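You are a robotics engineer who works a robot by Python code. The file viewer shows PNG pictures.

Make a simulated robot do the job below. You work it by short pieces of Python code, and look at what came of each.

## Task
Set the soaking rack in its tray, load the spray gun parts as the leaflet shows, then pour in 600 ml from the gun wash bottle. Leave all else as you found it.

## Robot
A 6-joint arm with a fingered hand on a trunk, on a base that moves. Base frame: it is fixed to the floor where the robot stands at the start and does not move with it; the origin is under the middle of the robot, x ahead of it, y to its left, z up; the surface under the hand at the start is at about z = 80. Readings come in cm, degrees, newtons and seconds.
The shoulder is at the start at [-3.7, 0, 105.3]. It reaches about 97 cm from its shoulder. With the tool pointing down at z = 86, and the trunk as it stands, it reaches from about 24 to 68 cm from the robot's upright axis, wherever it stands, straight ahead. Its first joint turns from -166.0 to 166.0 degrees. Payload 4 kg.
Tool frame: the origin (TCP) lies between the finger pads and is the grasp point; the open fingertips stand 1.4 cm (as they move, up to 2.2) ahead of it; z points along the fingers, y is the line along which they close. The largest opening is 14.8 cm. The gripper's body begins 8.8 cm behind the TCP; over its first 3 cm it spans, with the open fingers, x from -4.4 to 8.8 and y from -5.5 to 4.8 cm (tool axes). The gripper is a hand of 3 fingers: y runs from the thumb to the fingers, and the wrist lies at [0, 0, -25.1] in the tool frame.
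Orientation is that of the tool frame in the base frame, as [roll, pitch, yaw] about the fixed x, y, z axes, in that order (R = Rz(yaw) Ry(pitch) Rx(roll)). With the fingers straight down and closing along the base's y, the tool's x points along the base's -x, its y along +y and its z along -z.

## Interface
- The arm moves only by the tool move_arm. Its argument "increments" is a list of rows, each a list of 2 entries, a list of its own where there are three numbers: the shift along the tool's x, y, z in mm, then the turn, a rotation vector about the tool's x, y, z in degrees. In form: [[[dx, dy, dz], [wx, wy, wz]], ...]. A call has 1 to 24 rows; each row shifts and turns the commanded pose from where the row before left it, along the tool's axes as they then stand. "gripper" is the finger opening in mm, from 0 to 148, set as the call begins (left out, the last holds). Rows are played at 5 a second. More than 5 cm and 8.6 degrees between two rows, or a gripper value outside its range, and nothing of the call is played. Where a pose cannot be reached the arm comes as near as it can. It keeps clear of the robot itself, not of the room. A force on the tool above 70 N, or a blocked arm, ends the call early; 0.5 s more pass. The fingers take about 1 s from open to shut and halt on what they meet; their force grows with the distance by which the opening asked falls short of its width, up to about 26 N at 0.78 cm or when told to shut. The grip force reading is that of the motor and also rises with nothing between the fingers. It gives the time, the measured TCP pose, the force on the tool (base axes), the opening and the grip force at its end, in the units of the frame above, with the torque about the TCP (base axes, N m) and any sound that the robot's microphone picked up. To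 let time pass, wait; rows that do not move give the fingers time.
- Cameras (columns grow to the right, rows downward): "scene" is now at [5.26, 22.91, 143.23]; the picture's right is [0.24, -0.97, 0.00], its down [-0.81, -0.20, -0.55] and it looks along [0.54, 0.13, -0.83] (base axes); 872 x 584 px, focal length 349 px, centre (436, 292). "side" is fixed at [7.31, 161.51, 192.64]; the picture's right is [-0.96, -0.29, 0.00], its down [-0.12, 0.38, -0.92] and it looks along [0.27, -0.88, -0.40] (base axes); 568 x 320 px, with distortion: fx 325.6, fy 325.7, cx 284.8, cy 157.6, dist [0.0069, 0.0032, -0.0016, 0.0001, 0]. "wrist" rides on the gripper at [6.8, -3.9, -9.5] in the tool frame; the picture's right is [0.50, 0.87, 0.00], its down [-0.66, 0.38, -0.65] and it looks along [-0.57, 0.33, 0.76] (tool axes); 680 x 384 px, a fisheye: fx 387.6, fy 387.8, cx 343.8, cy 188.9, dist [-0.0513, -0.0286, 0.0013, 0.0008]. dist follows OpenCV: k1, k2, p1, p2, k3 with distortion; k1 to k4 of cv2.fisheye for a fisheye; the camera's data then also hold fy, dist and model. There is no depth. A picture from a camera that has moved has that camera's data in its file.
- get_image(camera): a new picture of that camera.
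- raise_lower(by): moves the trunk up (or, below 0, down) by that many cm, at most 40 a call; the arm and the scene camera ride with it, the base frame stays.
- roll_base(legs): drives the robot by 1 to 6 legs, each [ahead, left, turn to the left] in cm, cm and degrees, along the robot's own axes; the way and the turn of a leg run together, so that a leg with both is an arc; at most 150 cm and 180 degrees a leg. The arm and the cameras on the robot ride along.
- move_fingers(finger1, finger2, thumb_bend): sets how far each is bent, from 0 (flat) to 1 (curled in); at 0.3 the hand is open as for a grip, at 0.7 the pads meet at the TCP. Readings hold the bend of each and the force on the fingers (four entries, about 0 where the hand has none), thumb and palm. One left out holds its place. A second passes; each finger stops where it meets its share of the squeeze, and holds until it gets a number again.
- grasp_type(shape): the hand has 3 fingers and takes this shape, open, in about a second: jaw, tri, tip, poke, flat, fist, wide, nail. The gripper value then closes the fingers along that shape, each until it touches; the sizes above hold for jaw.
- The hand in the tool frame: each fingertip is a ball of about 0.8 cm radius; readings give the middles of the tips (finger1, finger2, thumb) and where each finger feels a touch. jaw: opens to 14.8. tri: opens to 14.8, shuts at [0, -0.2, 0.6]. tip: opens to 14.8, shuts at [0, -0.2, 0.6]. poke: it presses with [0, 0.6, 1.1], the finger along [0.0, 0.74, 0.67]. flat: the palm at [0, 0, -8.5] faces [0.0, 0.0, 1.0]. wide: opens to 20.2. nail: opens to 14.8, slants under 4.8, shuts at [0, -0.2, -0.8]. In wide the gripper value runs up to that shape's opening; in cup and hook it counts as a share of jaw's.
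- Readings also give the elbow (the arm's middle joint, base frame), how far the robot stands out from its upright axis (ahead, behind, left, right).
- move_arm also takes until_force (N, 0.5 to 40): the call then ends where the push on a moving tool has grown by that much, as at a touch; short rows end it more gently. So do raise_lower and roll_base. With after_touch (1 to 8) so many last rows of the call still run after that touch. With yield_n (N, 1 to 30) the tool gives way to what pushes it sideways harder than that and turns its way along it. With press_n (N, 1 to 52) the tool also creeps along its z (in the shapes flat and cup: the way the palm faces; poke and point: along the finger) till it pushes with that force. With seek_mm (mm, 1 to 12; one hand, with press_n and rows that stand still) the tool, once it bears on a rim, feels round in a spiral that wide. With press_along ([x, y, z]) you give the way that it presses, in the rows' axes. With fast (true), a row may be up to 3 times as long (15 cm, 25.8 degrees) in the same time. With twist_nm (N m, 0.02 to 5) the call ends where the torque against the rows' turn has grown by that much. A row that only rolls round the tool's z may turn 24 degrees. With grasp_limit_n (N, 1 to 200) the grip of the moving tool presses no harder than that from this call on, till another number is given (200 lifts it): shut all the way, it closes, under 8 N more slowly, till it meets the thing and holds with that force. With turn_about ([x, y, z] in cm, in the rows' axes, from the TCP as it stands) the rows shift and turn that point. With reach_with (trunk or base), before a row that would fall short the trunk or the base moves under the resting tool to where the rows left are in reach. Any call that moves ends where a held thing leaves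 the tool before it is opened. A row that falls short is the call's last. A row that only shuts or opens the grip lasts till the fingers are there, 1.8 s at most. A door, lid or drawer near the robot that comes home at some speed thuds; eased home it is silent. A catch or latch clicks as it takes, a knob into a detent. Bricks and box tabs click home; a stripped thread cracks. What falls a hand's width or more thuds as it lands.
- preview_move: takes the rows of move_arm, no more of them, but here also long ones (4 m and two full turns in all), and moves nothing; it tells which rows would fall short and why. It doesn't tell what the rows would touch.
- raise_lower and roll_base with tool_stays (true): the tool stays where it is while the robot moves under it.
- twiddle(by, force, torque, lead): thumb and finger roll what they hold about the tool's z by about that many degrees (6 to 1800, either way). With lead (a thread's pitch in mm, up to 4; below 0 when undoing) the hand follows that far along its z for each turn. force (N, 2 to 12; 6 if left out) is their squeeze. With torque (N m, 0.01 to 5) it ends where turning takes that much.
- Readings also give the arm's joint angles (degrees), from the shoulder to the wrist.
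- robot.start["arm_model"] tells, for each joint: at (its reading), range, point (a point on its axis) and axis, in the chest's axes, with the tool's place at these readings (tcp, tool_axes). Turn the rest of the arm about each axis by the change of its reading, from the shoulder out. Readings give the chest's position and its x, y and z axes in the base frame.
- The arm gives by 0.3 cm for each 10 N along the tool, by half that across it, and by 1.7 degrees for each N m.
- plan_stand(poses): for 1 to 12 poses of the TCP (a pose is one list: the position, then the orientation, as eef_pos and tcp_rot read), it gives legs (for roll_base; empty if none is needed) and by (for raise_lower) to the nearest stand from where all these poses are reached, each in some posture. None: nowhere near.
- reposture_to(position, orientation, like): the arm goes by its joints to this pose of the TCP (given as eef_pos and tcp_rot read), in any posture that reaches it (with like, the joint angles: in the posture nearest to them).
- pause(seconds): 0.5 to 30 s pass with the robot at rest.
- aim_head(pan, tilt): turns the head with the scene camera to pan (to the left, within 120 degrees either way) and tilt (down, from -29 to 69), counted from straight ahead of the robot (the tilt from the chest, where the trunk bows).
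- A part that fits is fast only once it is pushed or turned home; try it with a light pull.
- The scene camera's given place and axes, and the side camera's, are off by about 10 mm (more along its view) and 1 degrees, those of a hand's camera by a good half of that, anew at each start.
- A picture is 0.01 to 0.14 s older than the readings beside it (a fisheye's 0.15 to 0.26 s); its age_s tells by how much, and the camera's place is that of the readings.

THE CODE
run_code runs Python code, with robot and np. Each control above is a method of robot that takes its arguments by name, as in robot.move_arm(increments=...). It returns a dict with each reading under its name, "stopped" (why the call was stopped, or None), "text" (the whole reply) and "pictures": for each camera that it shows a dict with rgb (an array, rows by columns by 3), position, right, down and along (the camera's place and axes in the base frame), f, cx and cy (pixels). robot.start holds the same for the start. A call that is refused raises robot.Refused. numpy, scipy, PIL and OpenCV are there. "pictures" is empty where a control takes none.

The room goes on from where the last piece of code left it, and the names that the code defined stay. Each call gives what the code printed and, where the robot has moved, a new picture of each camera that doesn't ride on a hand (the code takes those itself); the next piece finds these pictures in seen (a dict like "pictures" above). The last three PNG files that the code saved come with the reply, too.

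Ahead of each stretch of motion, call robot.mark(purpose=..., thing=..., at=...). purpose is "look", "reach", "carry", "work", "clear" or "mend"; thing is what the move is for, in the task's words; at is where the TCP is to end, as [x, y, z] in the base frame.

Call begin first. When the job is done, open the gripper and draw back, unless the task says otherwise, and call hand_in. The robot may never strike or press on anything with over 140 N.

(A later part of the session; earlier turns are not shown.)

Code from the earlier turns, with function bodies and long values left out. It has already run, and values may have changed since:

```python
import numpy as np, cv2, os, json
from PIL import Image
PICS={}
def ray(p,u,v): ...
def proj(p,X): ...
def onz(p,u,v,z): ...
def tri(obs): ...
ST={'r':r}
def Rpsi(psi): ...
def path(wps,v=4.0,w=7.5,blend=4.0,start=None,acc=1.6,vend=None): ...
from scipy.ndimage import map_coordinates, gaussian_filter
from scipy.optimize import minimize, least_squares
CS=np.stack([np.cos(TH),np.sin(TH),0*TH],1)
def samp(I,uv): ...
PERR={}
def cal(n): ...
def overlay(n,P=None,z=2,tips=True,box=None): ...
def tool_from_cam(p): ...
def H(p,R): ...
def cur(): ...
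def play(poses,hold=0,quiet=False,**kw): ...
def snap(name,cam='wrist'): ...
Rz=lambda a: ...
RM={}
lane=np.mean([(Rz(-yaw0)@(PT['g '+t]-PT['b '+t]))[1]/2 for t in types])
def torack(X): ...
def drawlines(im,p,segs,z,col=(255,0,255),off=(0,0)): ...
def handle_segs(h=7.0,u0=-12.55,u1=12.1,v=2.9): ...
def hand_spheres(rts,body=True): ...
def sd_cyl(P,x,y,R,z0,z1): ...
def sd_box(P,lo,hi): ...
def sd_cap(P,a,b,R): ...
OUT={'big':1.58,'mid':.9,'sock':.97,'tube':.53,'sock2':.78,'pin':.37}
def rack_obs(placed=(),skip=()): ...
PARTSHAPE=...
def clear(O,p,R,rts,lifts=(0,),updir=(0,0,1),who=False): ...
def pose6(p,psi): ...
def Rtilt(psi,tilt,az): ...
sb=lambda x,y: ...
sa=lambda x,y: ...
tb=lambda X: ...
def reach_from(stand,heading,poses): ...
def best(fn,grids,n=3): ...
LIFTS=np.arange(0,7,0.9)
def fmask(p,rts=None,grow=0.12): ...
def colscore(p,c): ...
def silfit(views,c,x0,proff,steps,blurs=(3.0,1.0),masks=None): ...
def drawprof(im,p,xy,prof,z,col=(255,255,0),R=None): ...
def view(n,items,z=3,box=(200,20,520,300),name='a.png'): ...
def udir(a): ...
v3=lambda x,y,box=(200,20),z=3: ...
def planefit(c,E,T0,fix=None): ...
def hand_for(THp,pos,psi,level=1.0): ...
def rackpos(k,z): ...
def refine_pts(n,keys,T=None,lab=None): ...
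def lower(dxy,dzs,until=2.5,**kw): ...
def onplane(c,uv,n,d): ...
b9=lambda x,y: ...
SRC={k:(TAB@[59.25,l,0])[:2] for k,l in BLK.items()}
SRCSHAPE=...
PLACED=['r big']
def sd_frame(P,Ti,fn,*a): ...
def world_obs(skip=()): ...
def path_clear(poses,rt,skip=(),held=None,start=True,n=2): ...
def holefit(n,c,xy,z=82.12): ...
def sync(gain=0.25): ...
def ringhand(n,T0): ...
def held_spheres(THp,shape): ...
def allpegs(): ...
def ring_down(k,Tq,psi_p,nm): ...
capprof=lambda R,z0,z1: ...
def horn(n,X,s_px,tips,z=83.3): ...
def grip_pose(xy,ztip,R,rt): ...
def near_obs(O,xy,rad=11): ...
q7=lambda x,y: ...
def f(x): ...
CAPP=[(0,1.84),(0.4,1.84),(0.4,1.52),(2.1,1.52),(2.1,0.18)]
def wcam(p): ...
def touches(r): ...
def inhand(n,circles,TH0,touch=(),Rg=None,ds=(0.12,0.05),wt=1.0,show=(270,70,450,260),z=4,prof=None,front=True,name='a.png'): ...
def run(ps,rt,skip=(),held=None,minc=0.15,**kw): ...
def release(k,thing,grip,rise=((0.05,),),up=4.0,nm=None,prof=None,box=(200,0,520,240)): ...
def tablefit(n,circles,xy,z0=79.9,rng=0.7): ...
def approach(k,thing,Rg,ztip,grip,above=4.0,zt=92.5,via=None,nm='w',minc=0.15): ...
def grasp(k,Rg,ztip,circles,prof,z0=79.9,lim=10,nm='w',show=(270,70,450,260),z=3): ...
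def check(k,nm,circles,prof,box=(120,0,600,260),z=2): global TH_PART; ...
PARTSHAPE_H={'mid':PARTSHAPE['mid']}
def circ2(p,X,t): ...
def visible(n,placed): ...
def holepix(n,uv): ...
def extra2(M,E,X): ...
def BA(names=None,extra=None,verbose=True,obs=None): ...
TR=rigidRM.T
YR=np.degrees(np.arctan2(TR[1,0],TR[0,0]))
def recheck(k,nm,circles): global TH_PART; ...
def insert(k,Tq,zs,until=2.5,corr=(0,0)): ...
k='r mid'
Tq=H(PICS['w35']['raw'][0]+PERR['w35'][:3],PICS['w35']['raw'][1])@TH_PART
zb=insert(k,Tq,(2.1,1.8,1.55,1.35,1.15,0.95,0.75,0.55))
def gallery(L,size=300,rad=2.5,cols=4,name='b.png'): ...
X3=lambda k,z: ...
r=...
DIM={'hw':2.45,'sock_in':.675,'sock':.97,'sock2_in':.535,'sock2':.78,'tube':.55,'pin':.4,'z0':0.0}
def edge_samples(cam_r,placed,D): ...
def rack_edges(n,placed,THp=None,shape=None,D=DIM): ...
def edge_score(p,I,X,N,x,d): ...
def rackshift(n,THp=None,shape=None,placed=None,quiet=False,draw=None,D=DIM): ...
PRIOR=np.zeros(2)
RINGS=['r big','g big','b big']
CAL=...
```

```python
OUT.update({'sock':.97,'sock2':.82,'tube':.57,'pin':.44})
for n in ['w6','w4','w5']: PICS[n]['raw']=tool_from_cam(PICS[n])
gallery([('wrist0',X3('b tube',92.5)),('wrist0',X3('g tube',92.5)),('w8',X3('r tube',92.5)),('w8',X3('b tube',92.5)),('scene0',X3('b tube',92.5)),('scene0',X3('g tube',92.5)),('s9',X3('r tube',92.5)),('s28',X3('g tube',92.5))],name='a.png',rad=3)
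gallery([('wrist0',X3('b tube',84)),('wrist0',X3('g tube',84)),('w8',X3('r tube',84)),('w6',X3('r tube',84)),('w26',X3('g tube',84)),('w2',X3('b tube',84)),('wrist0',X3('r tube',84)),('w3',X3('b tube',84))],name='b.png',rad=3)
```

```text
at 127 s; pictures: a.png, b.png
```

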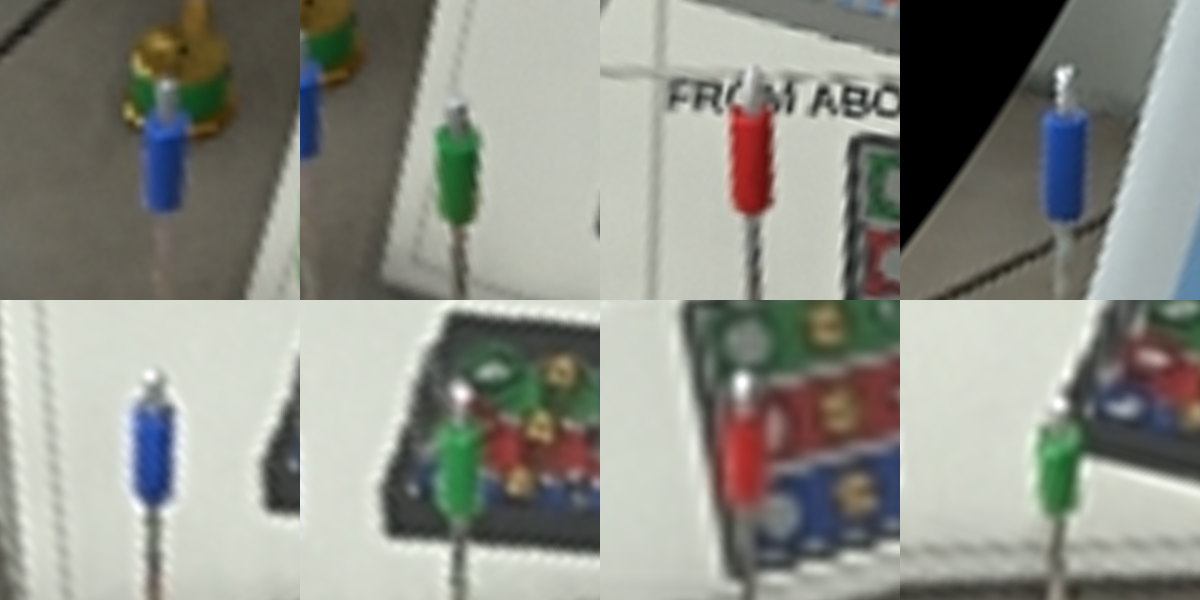

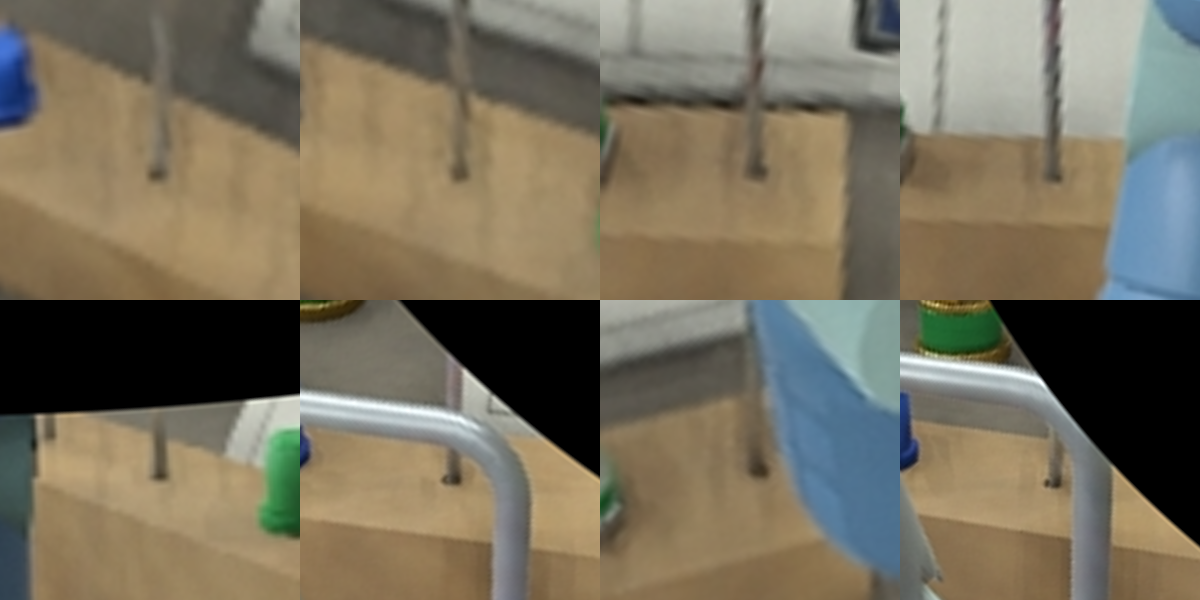

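```python
def gpix(n,X,x,y,size=300,rad=3):
    p_=cal(n); X=np.array(X,float); d=X-p_['position']; d/=np.linalg.norm(d); rt=np.cross(d,[0,0,1.]); rt/=np.linalg.norm(rt); dn=np.cross(d,rt)
    return (p_,*proj(p_,X+((x%size)/(size-1)*2-1)*rad*rt+((y%size)/(size-1)*2-1)*rad*dn))
NT={}
for k_,top,bot,foot in [('b tube',[('wrist0',168,84),('w8',1064,69),('scene0',153,374)],[('wrist0',163,207),('w8',1064,219),('scene0',154,503)],[('wrist0',156,177),('w2',451,481),('w3',1052,484)]),
                  ('g tube',[('wrist0',458,105),('scene0',461,393),('s28',1061,405)],[('wrist0',458,220),('scene0',460,515),('s28',1057,510)],[('wrist0',459,178),('w26',160,478)]),
                  ('r tube',[('w8',752,69),('s9',743,378)],[('w8',753,211),('s9',745,505)],[('w8',757,175),('w6',1053,180),('wrist0',758,471)])]:
    o=[tri([gpix(n,X3(k_,z),x,y) for n,x,y in L])[0] for L,z in ((top,92.5),(bot,92.5),(foot,84))]; NT[k_]=o; print(k_,o,tb(o[0]),tb(o[2]))
ZB=83.4
SRCSHAPE.update({'sock':[(1.0,ZB,ZB+.6),(.78,ZB+.6,ZB+1.3),(.55,ZB+1.3,ZB+1.9)],'sock2':[(.7,ZB,ZB+.4),(.6,ZB,ZB+1.85)],'tube':[(.2,ZB,91.2),(.5,91.0,93.4),(.25,93.4,94.15)]})
PARTSHAPE['sock']=[(1.0,1.81,2.41),(.78,2.4,3.1),(.55,3.1,3.7)]
for k,placed in [('g sock',[]),('r sock',['g sock']),('b sock',['g sock','r sock']),('b sock',['g sock']),('r sock',['g sock','b sock'])]:
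    O=near_obs(rack_obs(PLACED+placed,skip=[k]),RM[k],8)
    fn=lambda a,tl,az,zt=2.95:clear(O,*grip_pose(RM[k],zt,Rtilt(a,tl,az),1.75),1.75,LIFTS,who=True)
    print(k,placed,[(g[0],c[0]) for c,g in best(fn,[range(0,360,5),(0,),(0,)],9)])
```

```text
b tube [array([60.54, -2.94, 94.14]), array([60.49, -2.91, 90.87]), array([60.33, -2.77, 83.19])] [59.6 11.3 94.1] [59.3 11.4 83.2]
g tube [array([59.28, -6.55, 93.9 ]), array([59.32, -6.52, 90.7 ]), array([59.22, -6.64, 83.47])] [59.2  7.5 93.9] [59.1  7.4 83.5]
r tube [array([ 55.36, -24.98,  94.09]), array([ 55.14, -24.92,  90.88]), array([ 54.81, -24.96,  83.4 ])] [ 59.7 -11.4  94.1] [ 59.1 -11.5  83.4]
g sock [] [(275, 0.15), (150, 0.08), (30, 0.07), (270, 0.07), (280, 0.03), (35, -0.04), (155, -0.04), (205, -0.06), (285, -0.06)]
r sock ['g sock'] [(275, 0.15), (325, 0.15), (90, 0.08), (150, 0.08), (30, 0.07), (210, 0.07), (270, 0.07), (330, 0.07), (280, 0.03)]
b sock ['g sock', 'r sock'] [(325, 0.15), (90, 0.08), (30, 0.07), (210, 0.07), (330, 0.07), (320, 0.03), (35, -0.04), (85, -0.04), (205, -0.04)]
b sock ['g sock'] [(325, 0.15), (90, 0.08), (30, 0.07), (210, 0.07), (330, 0.07), (320, 0.03), (35, -0.04), (85, -0.04), (205, -0.04)]
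r sock ['g sock', 'b sock'] [(275, 0.15), (325, 0.15), (90, 0.08), (150, 0.08), (30, 0.07), (210, 0.07), (270, 0.07), (330, 0.07), (280, 0.03)]
at 127 s; pictures: none, as the robot has not moved
```

```python
_rack_obs=rack_obs
def rack_obs(placed=(),skip=()):
    O=_rack_obs(placed,skip)
    for k in placed:
        if k.endswith('mid'):
            v=RM[k]; O['part %s 2'%k]=(sd_box,(v[0]-1.55,v[1]-.55,2),(v[0]+1.55,v[1]+.55,3.25))
    return O
for k_ in ('b tube','g tube','r tube'): SRC[k_]=(NT[k_][0][:2]+NT[k_][1][:2])/2
for k,placed in [('g sock',[]),('r sock',['g sock']),('b sock',['g sock','r sock']),('r sock',['g sock','b sock'])]:
    O=near_obs(rack_obs(PLACED+placed,skip=[k]),RM[k],8)
    fn=lambda a,tl,az,zt=3.0:clear(O,*grip_pose(RM[k],zt,Rtilt(a,tl,az),1.7),1.7,LIFTS,who=True)
    print(k,placed,[(g[0],c[0],c[1]) for c,g in best(fn,[range(0,360,4),(0,),(0,)],8)])
    if k=='g sock': print('   tilt',[(g,c[0],c[1]) for c,g in best(fn,[range(0,360,6),(9,),range(0,360,45)],8)])
for k in ('g sock','r sock','b sock'):
    O=world_obs(skip=[k]); O={a:b for a,b in O.items() if a.startswith('src') or a=='leaflet'}
    fn=lambda a,tl,az:clear(O,*grip_pose(SRC[k],84.5+tl*.02,Rtilt(a,tl,az),2.0),2.0,(0,1,2,4,7),who=True)
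    print(k,[(a,fn(a,0,0)[0]) for a in range(-150,100,15)])
    if k=='g sock':
        for tl,az in [(9,76.5),(9,100),(11,76.5)]: print('   ',tl,az,[(a,fn(a,tl,az)[0]) for a in range(-150,100,15)])
```

```text
g sock [] [(272, 0.08, 'part g mid 2'), (148, -0.01, 'g tube'), (276, -0.02, 'part g mid 2'), (28, -0.03, 'g tube'), (32, -0.03, 'part g mid 2'), (152, -0.03, 'part g mid 2'), (208, -0.03, 'part g mid 2'), (212, -0.03, 'g tube')]
   tilt [((270, 9, 90), 0.14, 'part g mid 2'), ((150, 9, 45), 0.13, 'g tube'), ((276, 9, 0), 0.13, 'part g mid 2'), ((276, 9, 315), 0.11, 'part g mid 2'), ((30, 9, 45), 0.1, 'g tube'), ((144, 9, 135), 0.1, 'g tube'), ((210, 9, 315), 0.1, 'g tube'), ((270, 9, 45), 0.1, 'g tube')]
r sock ['g sock'] [(272, 0.08, 'part r mid 2'), (328, 0.08, 'part r mid 2'), (92, -0.01, 'r tube'), (148, -0.01, 'r tube'), (276, -0.02, 'part r mid 2'), (324, -0.02, 'part r mid 2'), (28, -0.03, 'r tube'), (32, -0.03, 'part r mid 2')]
b sock ['g sock', 'r sock'] [(328, 0.08, 'part b mid 2'), (92, -0.01, 'b tube'), (324, -0.02, 'part b mid 2'), (28, -0.03, 'b tube'), (32, -0.03, 'part b mid 2'), (88, -0.03, 'part b mid 2'), (208, -0.03, 'part b mid 2'), (212, -0.03, 'b tube')]
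r sock ['g sock', 'b sock'] [(272, 0.08, 'part r mid 2'), (328, 0.08, 'part r mid 2'), (92, -0.01, 'r tube'), (148, -0.01, 'r tube'), (276, -0.02, 'part r mid 2'), (324, -0.02, 'part r mid 2'), (28, -0.03, 'r tube'), (32, -0.03, 'part r mid 2')]
g sock [(-150, -0.55), (-135, -0.33), (-120, -0.55), (-105, -1.12), (-90, -0.92), (-75, -0.53), (-60, -0.43), (-45, -0.63), (-30, -0.37), (-15, -0.55), (0, -0.47), (15, -1.12), (30, -0.92), (45, -0.33), (60, -0.55), (75, -0.63), (90, -0.54)]
    9 76.5 [(-150, -0.29), (-135, 0.25), (-120, -0.0), (-105, -1.05), (-90, -0.74), (-75, 0.24), (-60, -0.44), (-45, -0.93), (-30, -0.59), (-15, 0.14), (0, 0.07), (15, -1.05), (30, -0.71), (45, 0.28), (60, -0.44), (75, -0.93), (90, -0.59)]
    9 100 [(-150, -0.25), (-135, 0.27), (-120, 0.1), (-105, -0.85), (-90, -1.02), (-75, 0.12), (-60, -0.44), (-45, -0.92), (-30, -0.54), (-15, 0.15), (0, 0.24), (15, -0.8), (30, -1.03), (45, 0.14), (60, -0.44), (75, -0.92), (90, -0.54)]
    11 76.5 [(-150, -0.34), (-135, 0.23), (-120, 0.03), (-105, -1.04), (-90, -0.68), (-75, 0.25), (-60, -0.47), (-45, -0.95), (-30, -0.64), (-15, 0.11), (0, 0.12), (15, -1.03), (30, -0.66), (45, 0.25), (60, -0.47), (75, -0.95), (90, -0.64)]
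r sock [(-150, -0.1), (-135, 0.38), (-120, -0.24), (-105, -0.63), (-90, -0.37), (-75, 0.26), (-60, -0.27), (-45, -0.63), (-30, -0.38), (-15, 0.3), (0, -0.01), (15, -0.26), (30, -0.08), (45, 0.32), (60, -0.27), (75, -1.48), (90, -0.78)]
b sock [(-150, 1.18), (-135, 0.44), (-120, -0.27), (-105, -0.63), (-90, -0.38), (-75, 0.3), (-60, 1.04), (-45, 1.66), (-30, 1.18), (-15, 0.55), (0, -0.01), (15, -0.28), (30, -0.1), (45, 0.42), (60, 0.17), (75, -1.5), (90, -0.76)]
at 127 s; pictures: none, as the robot has not moved
```

```python
def rack_obs(placed=(),skip=()):
    O=_rack_obs(placed,skip)
    for k in placed:
        if k.endswith('mid'):
            v=RM[k]; O['part %s 2'%k]=(sd_box,(v[0]-1.5,v[1]-.45,2),(v[0]+1.5,v[1]+.45,3.25))
    return O
for zt in (3.2,3.6):
  for k,placed in [('g sock',[]),('r sock',['g sock']),('b sock',['g sock','r sock'])]:
    O=near_obs(rack_obs(PLACED+placed,skip=[k]),RM[k],8)
    fn=lambda a,tl,az:clear(O,*grip_pose(RM[k],zt,Rtilt(a,tl,az),1.7),1.7,LIFTS,who=True)
    print(zt,k,[(g[0],c[0]) for c,g in best(fn,[range(0,360,4),(0,),(0,)],12)])
    if k=='g sock':
        for pk in (45,-15,-75,-135): print('   pick',pk,[(g[0],c[0]) for c,g in best(lambda a:fn(a,9,a+80-pk),[range(0,360,4)],5)])
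```

```text
3.2 g sock [(272, 0.17), (276, 0.13), (32, 0.12), (152, 0.12), (208, 0.09), (280, 0.05), (36, 0.0), (148, -0.0), (156, 0.0), (204, 0.0), (284, -0.01), (28, -0.03)]
   pick 45 [(276, 0.2), (32, 0.17), (280, 0.16), (212, 0.13), (148, 0.12)]
   pick -15 [(276, 0.23), (208, 0.19), (280, 0.17), (28, 0.14), (272, 0.12)]
   pick -75 [(272, 0.23), (276, 0.15), (200, 0.11), (160, 0.09), (28, 0.08)]
   pick -135 [(156, 0.19), (268, 0.14), (272, 0.14), (160, 0.1), (152, 0.06)]
3.2 r sock [(272, 0.17), (328, 0.17), (276, 0.13), (324, 0.13), (32, 0.12), (88, 0.12), (152, 0.12), (208, 0.12), (280, 0.05), (320, 0.05), (36, 0.0), (84, 0.0)]
3.2 b sock [(328, 0.17), (324, 0.13), (32, 0.12), (88, 0.12), (208, 0.12), (320, 0.05), (36, 0.0), (84, 0.0), (92, -0.0), (204, 0.0), (316, -0.01), (28, -0.03)]
3.6 g sock [(276, 0.25), (36, 0.2), (152, 0.2), (156, 0.2), (204, 0.2), (280, 0.19), (32, 0.17), (208, 0.17), (272, 0.17), (284, 0.14), (40, 0.12), (160, 0.12)]
   pick 45 [(280, 0.3), (284, 0.26), (32, 0.23), (288, 0.23), (148, 0.22)]
   pick -15 [(276, 0.31), (280, 0.29), (284, 0.25), (204, 0.24), (208, 0.22)]
   pick -75 [(160, 0.3), (200, 0.27), (164, 0.26), (196, 0.26), (204, 0.25)]
   pick -135 [(160, 0.29), (156, 0.27), (88, 0.25), (164, 0.25), (272, 0.25)]
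3.6 r sock [(276, 0.25), (324, 0.25), (36, 0.2), (84, 0.2), (88, 0.2), (152, 0.2), (156, 0.2), (204, 0.2), (280, 0.19), (320, 0.19), (32, 0.17), (208, 0.17)]
3.6 b sock [(324, 0.25), (36, 0.2), (84, 0.2), (88, 0.2), (204, 0.2), (320, 0.19), (32, 0.17), (208, 0.17), (328, 0.17), (284, 0.14), (316, 0.14), (280, 0.13)]
at 127 s; pictures: none, as the robot has not moved
```

```python
k='r sock'; Rg=Rpsi(-75)
W=approach(k,'red fluid nozzle',Rg,84.5,24,above=3.2,nm='w37',zt=91)
NOZP=[(0,1.0),(0.6,1.0),(0.6,0.78),(1.3,0.78),(1.9,0.33)]
view('w37',[(np.array([*SRC[k],ZB]),NOZP,(255,0,255),np.eye(3))],z=9,box=(305,40,405,140),name='b.png')
view('w37',[],z=2,box=(0,0,680,384))
```

```text
rows 10 clear [(1.84, 'src r tube 2', 'f2'), (1.87, 'src r tube 1', 'f2')]
t 129.1 p [56.53, -17.55, 88.12] psi -75.0 zax [0.002, 0.007, -1.0] F [-0.2, -0.7, 0.4] T [0.03, 0.03, 0.02] w 2.49 g 0.1 ff [0.1, 0.1, 0.0]   ['mean force: [0.35, 0.19, -0.43]', "joints allow a turn about the tool's z of: [160.0, -170.0]"]
[-0.15  0.03  0.02] [8.9, 30.8, 0.0, 86.2, 2.4, 52.9, 4.7]
at 129 s; pictures: scene, side, b.png, a.png
```

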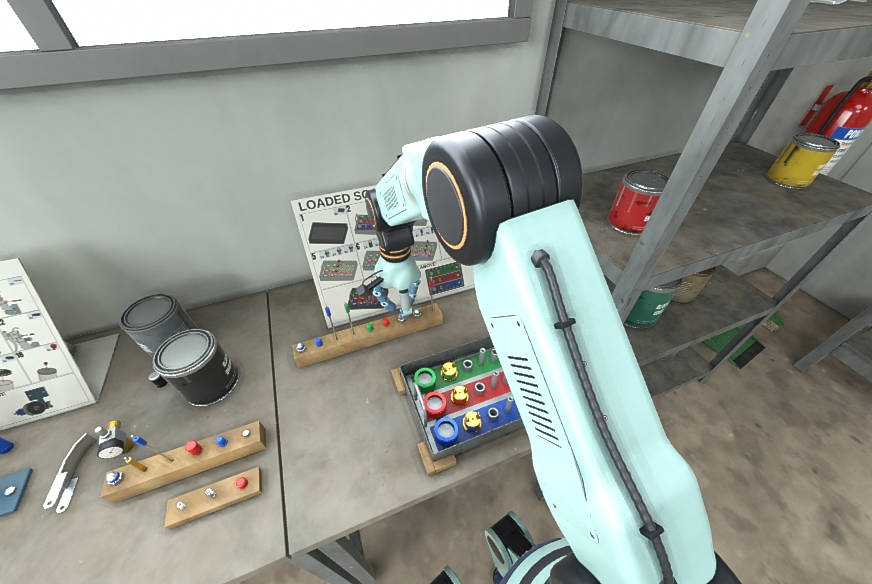

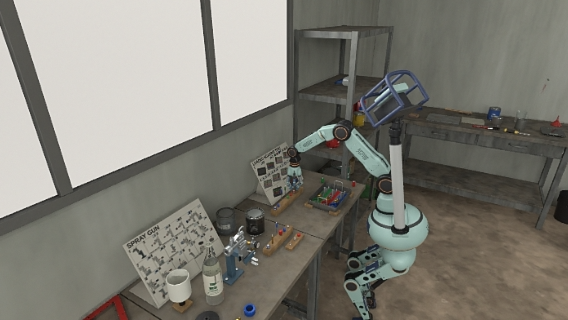

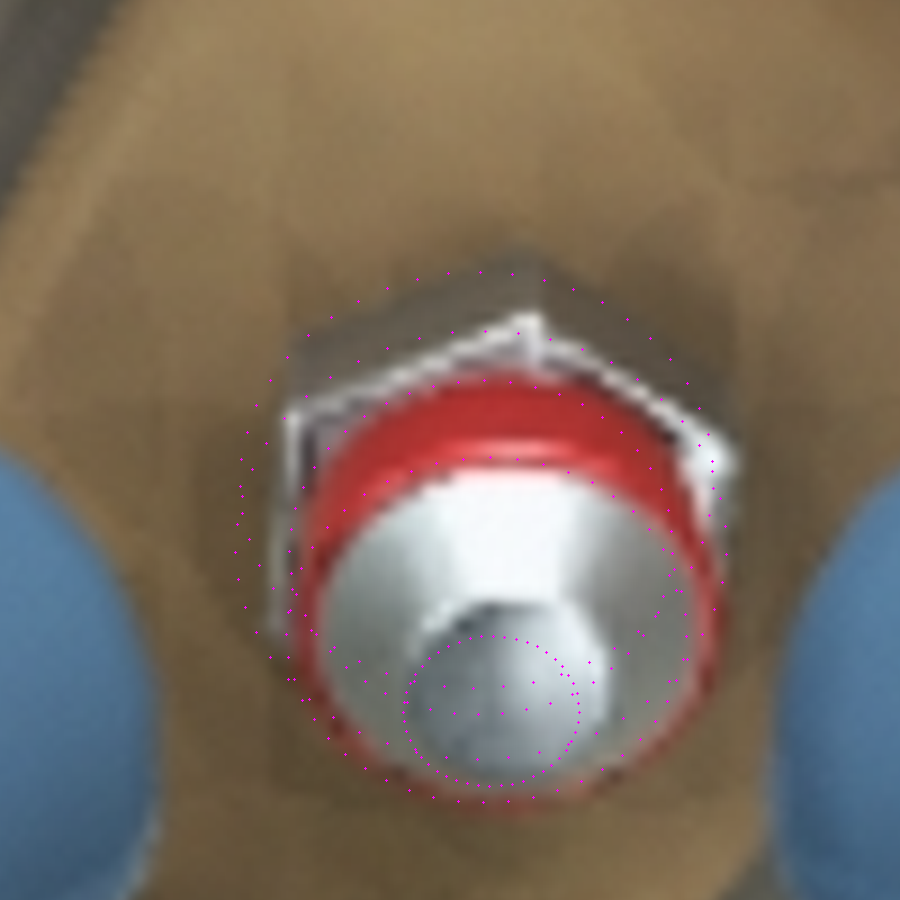

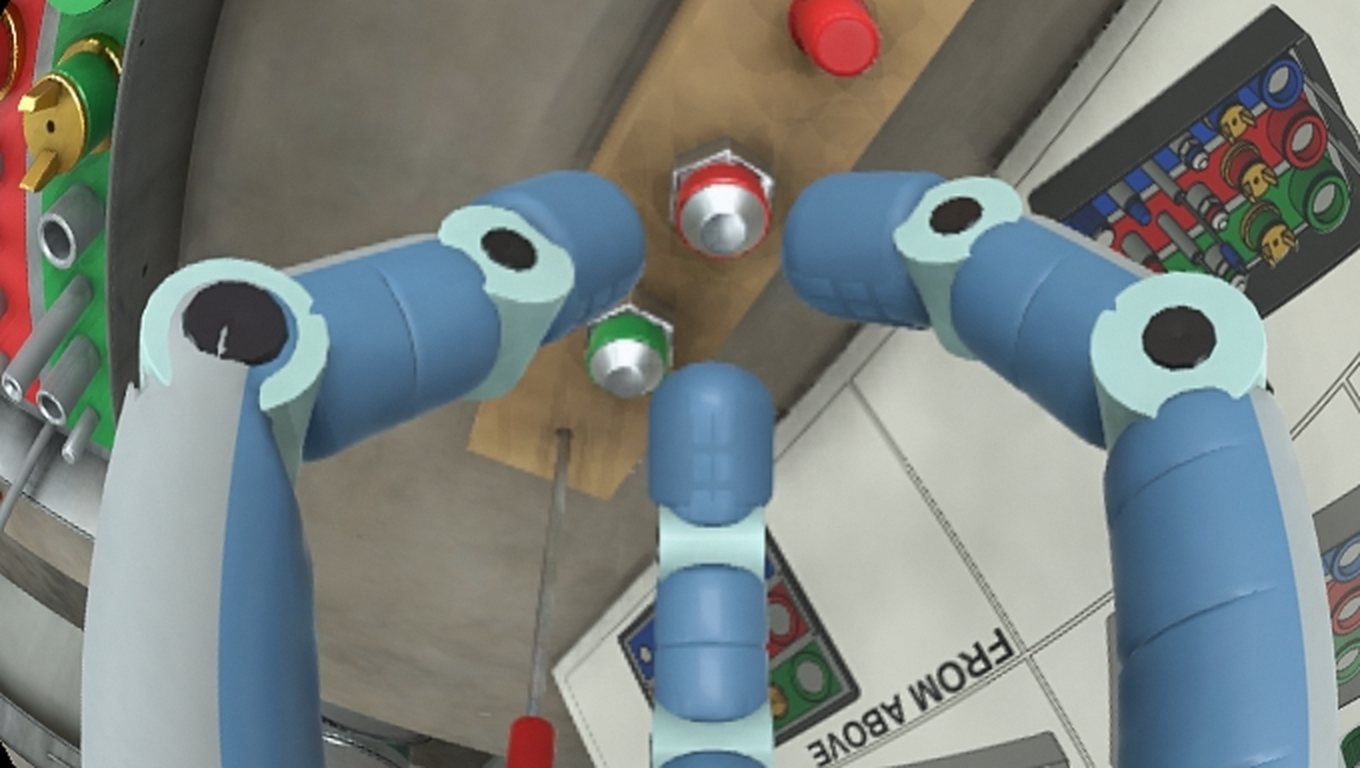

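```python
c=cal('w37'); q9=lambda x,y:v3(x,y,(305,40),9)
E={'cone':[(505,466),(400,495),(330,570),(318,640),(350,720),(430,780),(520,797),(620,765),(685,700),(700,620),(670,535),(590,480)],'top':[(510,603),(430,635),(403,700),(440,765),(510,785),(580,755),(612,690),(580,620)],'bb':[(490,372),(400,395),(340,450),(590,385),(660,440)],'bt':[(298,610),(724,620),(330,735),(690,720),(510,812)]}
zs={'cone':1.3,'top':1.9,'bb':.58,'bt':1.27}
for k_,L in E.items():
    Q=np.array([onz(c,*q9(*q),ZB+zs[k_])[:2] for q in L]); o=least_squares(lambda x:np.hypot(*(Q-x[:2]).T)-x[2],[*SRC[k],.7]) if k_!='bb' else least_squares(lambda x:np.hypot(*(Q-x[:2]).T)-.8,SRC[k]); print(k_,o.x)
for n,x,y in [('w18',756,106),('w26',1055,104)]: print(tri([gpix(n,X3('r sock',84.5),x,y,rad=2.5),(c,*q9(508,694))]))
```

```text
cone [ 56.83 -17.45   0.75]
top [ 56.78 -17.39   0.4 ]
bb [ 56.82 -17.44]
bt [ 56.83 -17.46   0.84]
(array([ 56.83, -17.51,  85.22]), [array([1.1, 0.2]), array([0.3, 2.1])])
(array([ 56.82, -17.49,  85.24]), [array([ 1. , -0.3]), array([0.3, 1.9])])
at 129 s; pictures: none, as the robot has not moved
```

```python
NOZP=[(0,1.04),(0.58,.82),(1.27,.83),(1.3,.75),(1.83,.39)]; NOZC=[(0.58,.81,-1),(1.27,.83,1),(1.3,.75,0),(1.83,.39,0)]
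SRC[k]=np.array([56.83,-17.45])
TH_PART=grasp(k,Rg,84.48,NOZC,NOZP,z0=ZB,lim=8,nm='w38',show=(300,100,410,220),z=6)
print(ST['r']['fingertips'])
```

```text
t 130.2 p [56.82, -17.59, 84.94] psi -75.0 zax [0.002, 0.007, -1.0] F [1.0, 0.6, 0.4] T [-0.02, -0.01, -0.03] w 2.49 g 0.0 ff [0.0, 0.2, 0.0]   ["joints allow a turn about the tool's z of: [160.0, -170.0]"]
t 131.9 p [56.93, -17.55, 84.89] psi -75.0 zax [0.002, 0.007, -1.0] F [-0.7, 0.0, 1.2] T [-0.02, -0.02, -0.01] w 1.49 g 6.7 ff [4.9, 3.9, 0.0]   ['mean force: [-0.27, 0.03, 0.51]', 'touch: [[0.83, 0.41, 0.62], [-0.77, 0.43, 0.87], [-0.16, -1.03, 0.86]]', "joints allow a turn about the tool's z of: [160.0, -170.0]"]
expected [-0.    0.    1.58]
in hand: origin [-0.02 -0.06  1.61] axis [0.014, -0.036, -0.999] changed 2.2 deg score 6.80 touch r [0.98, 0.92, 0.96]
[[1.17, 0.7, 0.54], [-1.26, 0.72, 0.53], [0.02, -1.57, 0.44]]
at 132 s; pictures: scene, side, a.png
```

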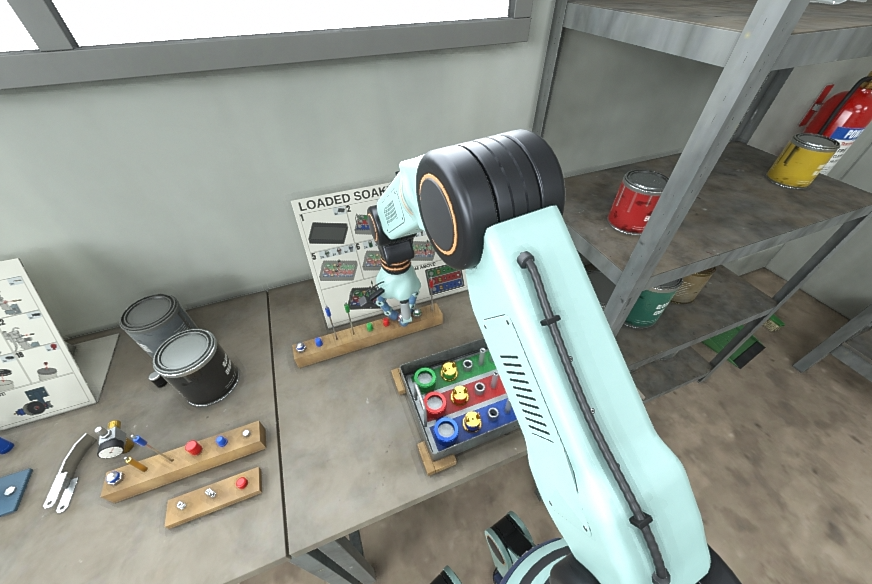

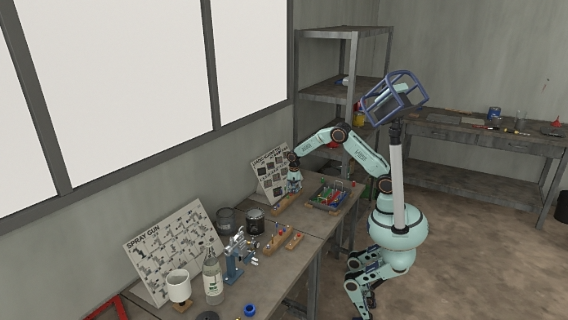

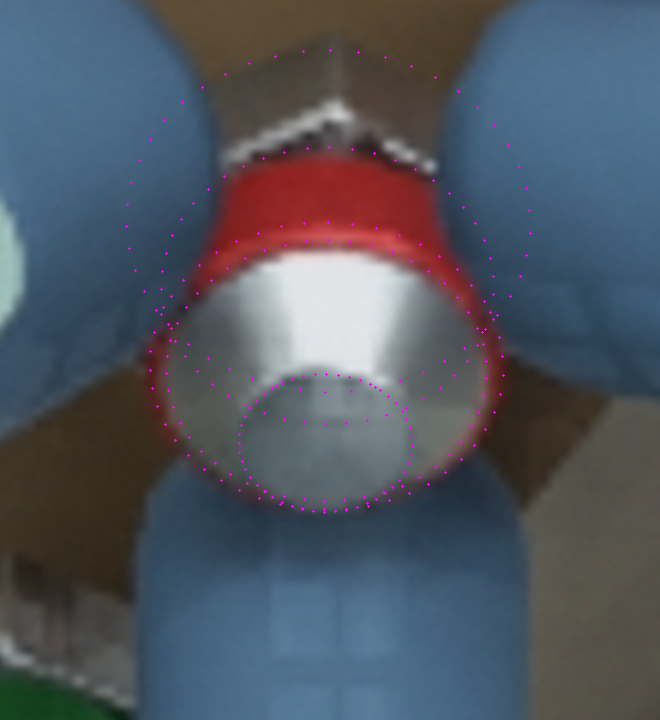

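```python
PARTSHAPE_H['sock']=[(.6,-1.6,0),(1.04,0,.6),(.83,.6,1.83)]
TH_PART=H([-0.02,-0.06,1.6],np.diag([1,-1,-1.]))
psi_p=34+YR
pf,Rf=hand_for(TH_PART,rackpos(k,2.1),psi_p); pa,Ra=hand_for(TH_PART,rackpos(k,4.5),psi_p)
robot.mark(purpose='carry',thing='red fluid nozzle',at=pf.tolist())
HS=held_spheres(TH_PART,PARTSHAPE_H['sock']); p,R=cur()
up=[(p+[0,0,z],R) for z in (0.4,1.2,2.4)]
ps=up+path([(p+[0,0,7],R),([pa[0]+.3,pa[1],92],Ra),(pa,Ra)],vend=0.7,blend=3,start=up[-1],acc=2.2)
print(path_clear(ps[2:],1.45,skip=[k],held=HS,start=False,n=3))
r=run(ps,1.45,skip=[k],hold=2,minc=0)
Tq=check(k,'w39',NOZC,NOZP,box=(260,30,460,230),z=4)
P=snap('s39','scene'); gallery([('s39',Tq[:3,3]),('w39',Tq[:3,3])],size=400,cols=2,rad=4)
```

```text
[(0.76, 'r tube', 'f2', np.float64(0.97)), (1.76, 'part r mid 2', 'f1', np.float64(0.97)), (1.95, 'block', 'held', np.float64(0.0))]
rows 15 clear [(0.4, 'block', 'f1'), (0.68, 'src g sock 2', 'f2')]
t 135.5 p [33.29, -21.37, 86.74] psi -70.6 zax [-0.0, 0.0, -1.0] F [0.4, -0.3, -0.9] T [0.0, -0.01, 0.01] w 1.54 g 8.5 ff [6.1, 5.7, 0.0]   ['mean force: [-0.11, 0.39, -0.26]', 'touch: [[0.73, 0.34, 0.68], [-0.71, 0.33, 0.6], [-0.02, -1.03, 0.63]]', "joints allow a turn about the tool's z of: [190.0, -150.0]"]
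in hand: origin [ 0.01 -0.17  1.54] axis [0.003, -0.01, -1.0] changed 0.6 deg score 7.07 touch r [0.89, 0.88, 0.85]
w39 rack shift [-0.01 -0.26 -0.   -0.05] mean score 5.4 n 318
part at [0.19 0.03 4.36] target [0.   0.   1.81] axis [-0.009, 0.008, 1.0]
at 136 s; pictures: scene, side, a.png, b.png
```

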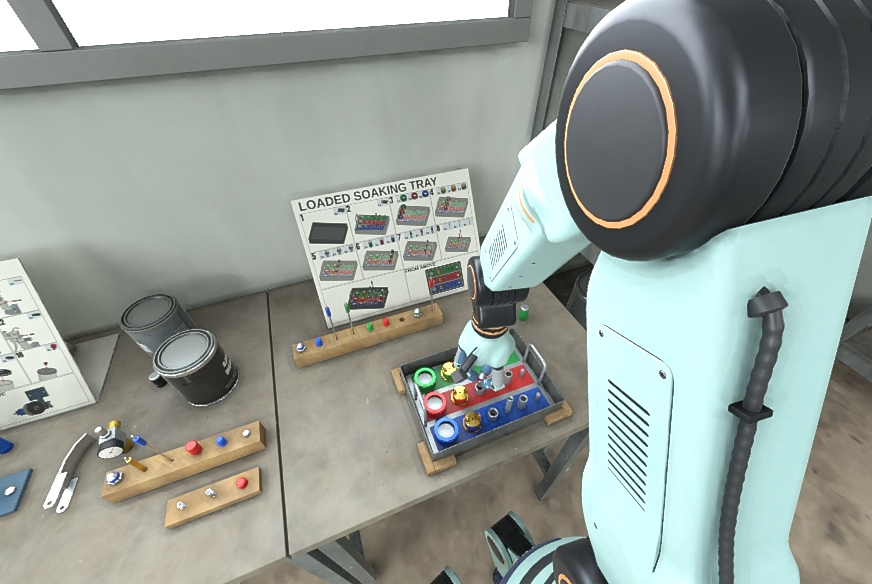

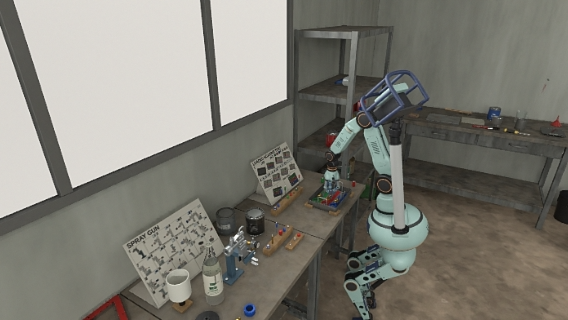

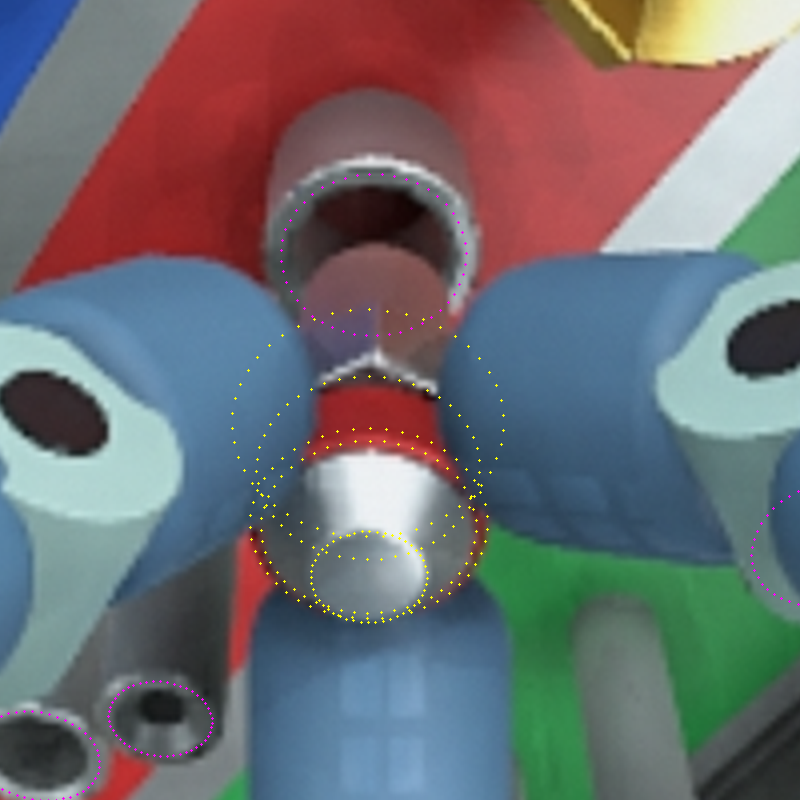

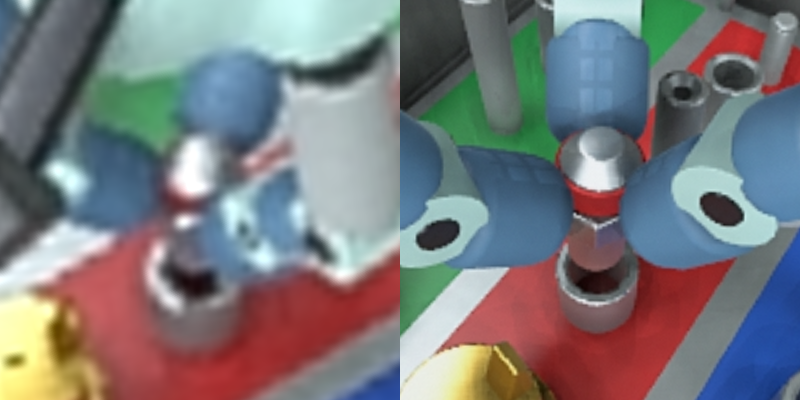

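```python
def stemlen(n,THp,pts):
    c=wcam(PICS[n]); t,R=THp[:3,3],THp[:3,:3]
    def f(x):
        out=[]
        for uv in pts:
            d=ray(c,*uv); o_=t+R[:,2]*x[0]+R@[x[2]*.5,x[2]*-.866,0]; X=c['position']+d*((o_-c['position'])@R[:,2])/(d@R[:,2]); out.append(np.linalg.norm(X-o_)-x[1])
        return out
    o=least_squares(f,[-1.5,.6,0]); print('stem',o.x,np.round(o.fun,2)); return o.x
stemlen('w39',TH_PART,[v3(*q,(260,30),4) for q in [(378,243),(340,250),(312,275),(303,300),(415,252),(440,275),(449,295)]])
zb=insert(k,Tq,(4.15,3.95,3.75,3.55,3.35,3.15,2.95,2.7,2.45,2.25),until=2.0)
W=snap('w40'); view('w40',allpegs(),box=(260,60,460,230),z=3)
```

```text
stem [-1.93  0.64  0.08] [-0.    0.01 -0.   -0.    0.   -0.    0.  ]
t 138.0 p [33.37, -21.18, 84.68] psi -70.6 zax [-0.0, -0.002, -1.0] F [0.2, -1.2, 0.2] T [0.03, -0.02, -0.03] w 1.6 g 8.4 ff [5.7, 6.1, 0.0]   ['touch: [[0.74, 0.29, 0.62], [-0.69, 0.19, 0.61], [-0.09, -0.99, 0.67]]', "joints allow a turn about the tool's z of: [190.0, -150.0]"]
part bottom now 2.25
at 138 s; pictures: scene, side, a.png
```

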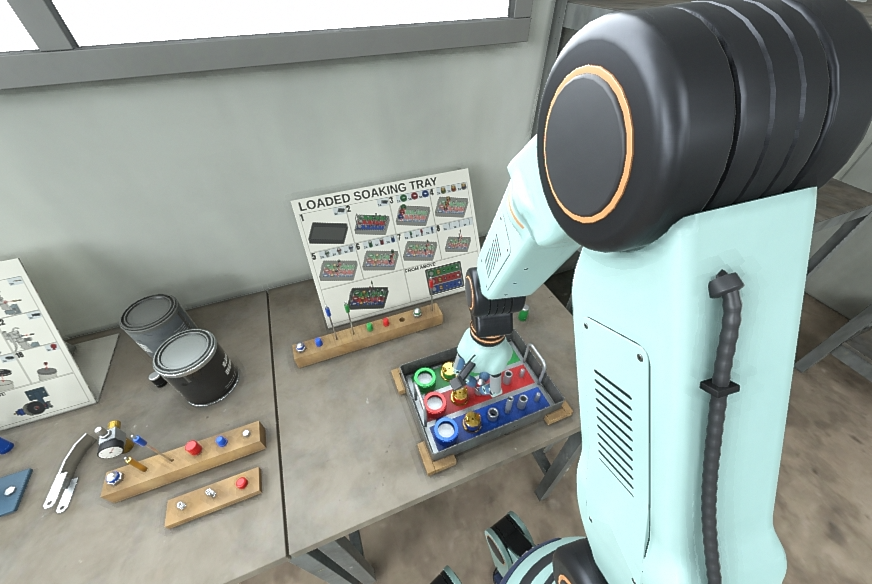

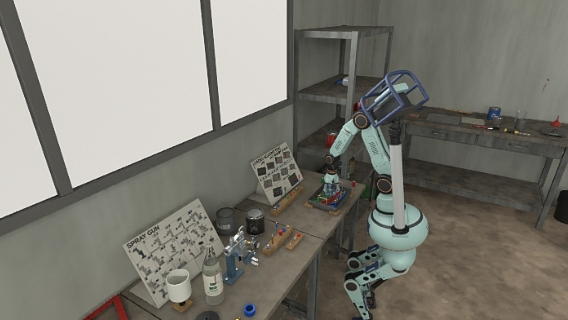

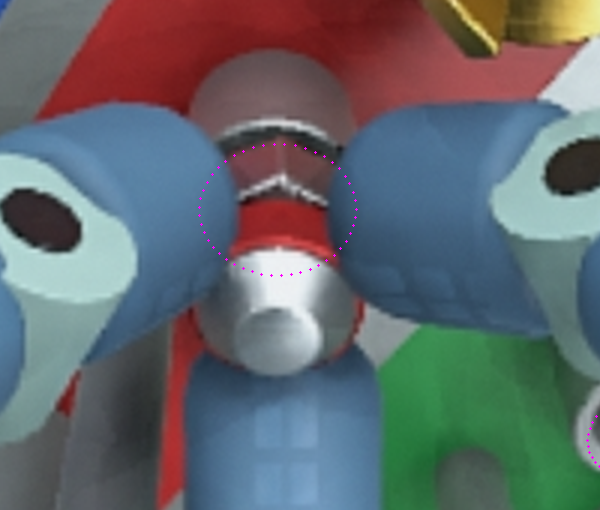

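```python
def release(k,thing,grip,up=4.0):
    p,R=cur(); robot.mark(purpose='clear',thing=thing,at=(p+[0,0,up]).tolist())
    return play([(p,R),(p,R)]+[(p+[0,0,z*up/4],R) for z in (0.3,1.0,2.2,3.4,4)],hold=2,gripper=grip)
def seated(k,nm,circles,prof,zseat,box=(250,0,470,180),z=3,name='a.png'):
    snap(nm); rackshift(nm); X=rackpos(k,zseat); xy=tablefit(nm,circles,X[:2],z0=X[2],rng=0.2)
    view(nm,[(X,prof,(255,0,255),np.eye(3))],box=box,z=z,name=name)
r=release(k,'red fluid nozzle',21); PLACED.append(k); seated(k,'w41',NOZC,NOZP,1.81)
k='b sock'
O=world_obs(skip=[k]); O={a:b for a,b in O.items() if a.startswith('src') or a in('leaflet','can')}
print([(a,clear(O,*grip_pose(SRC[k],84.5,Rpsi(a),2.0),2.0,(0,1,2,4,7))) for a in range(-70,-10,5)])
```

```text
t 140.3 p [33.37, -21.29, 88.78] psi -70.6 zax [-0.0, 0.0, -1.0] F [-0.5, -0.4, 0.2] T [0.01, 0.04, -0.03] w 2.04 g 0.1 ff [0.0, 0.1, 0.0]   ['mean force: [-0.48, -0.19, 0.3]', "joints allow a turn about the tool's z of: [190.0, -150.0]"]
w41 rack shift [ 0.05 -0.1   0.03 -0.07] mean score 5.5 n 294
found at [ 33.23 -21.44] moved [ 0.07 -0.12] score 6.7
[(-70, 0.54), (-65, 0.79), (-60, 1.04), (-55, 1.27), (-50, 1.47), (-45, 1.66), (-40, 1.59), (-35, 1.39), (-30, 1.18), (-25, 0.97), (-20, 0.76), (-15, 0.55)]
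at 140 s; pictures: scene, side, a.png
```

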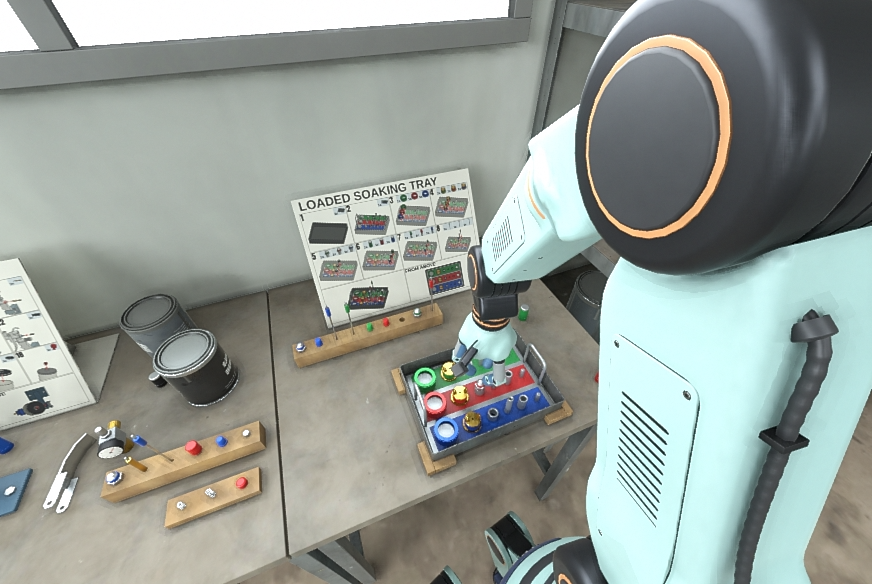

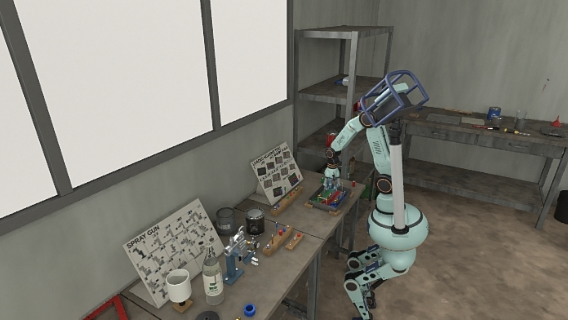

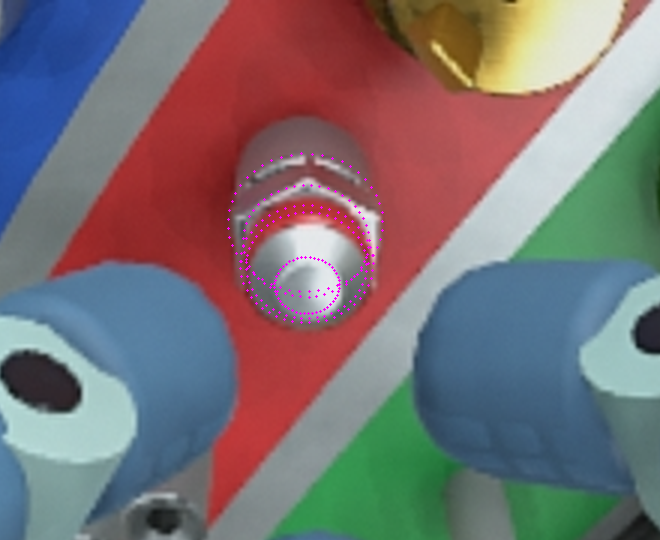

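```python
Rg=Rpsi(-45); SRC[k]=np.array([62.2,4.55])
W=approach(k,'blue fluid nozzle',Rg,84.5,26,above=3.0,nm='w42',zt=92,via=[([48,2,93],-50)])
SRC[k]=tablefit('w42',NOZC,SRC[k],z0=ZB,rng=0.5)
view('w42',[(np.array([*SRC[k],ZB]),NOZP,(255,0,255),np.eye(3))],z=3,box=(240,0,480,240))
```

```text
rows 15 clear [(1.77, 'src b sock 2', 'f1'), (2.1, 'src b tube 1', 'f2')]
t 143.9 p [62.43, 4.34, 88.11] psi -45.1 zax [0.005, 0.003, -1.0] F [-1.4, -0.1, 0.3] T [-0.01, 0.01, -0.01] w 2.53 g 0.0 ff [0.0, 0.0, 0.1]   ['mean force: [0.34, -0.23, -0.31]', "joints allow a turn about the tool's z of: [170.0, -170.0]"]
[ 0.03 -0.23  0.18] [-12.6, 40.8, 0.0, 66.9, -2.3, 62.2, -1.4]
found at [62.04  4.64] moved [-0.16  0.09] score 6.3
at 144 s; pictures: scene, side, a.png
```

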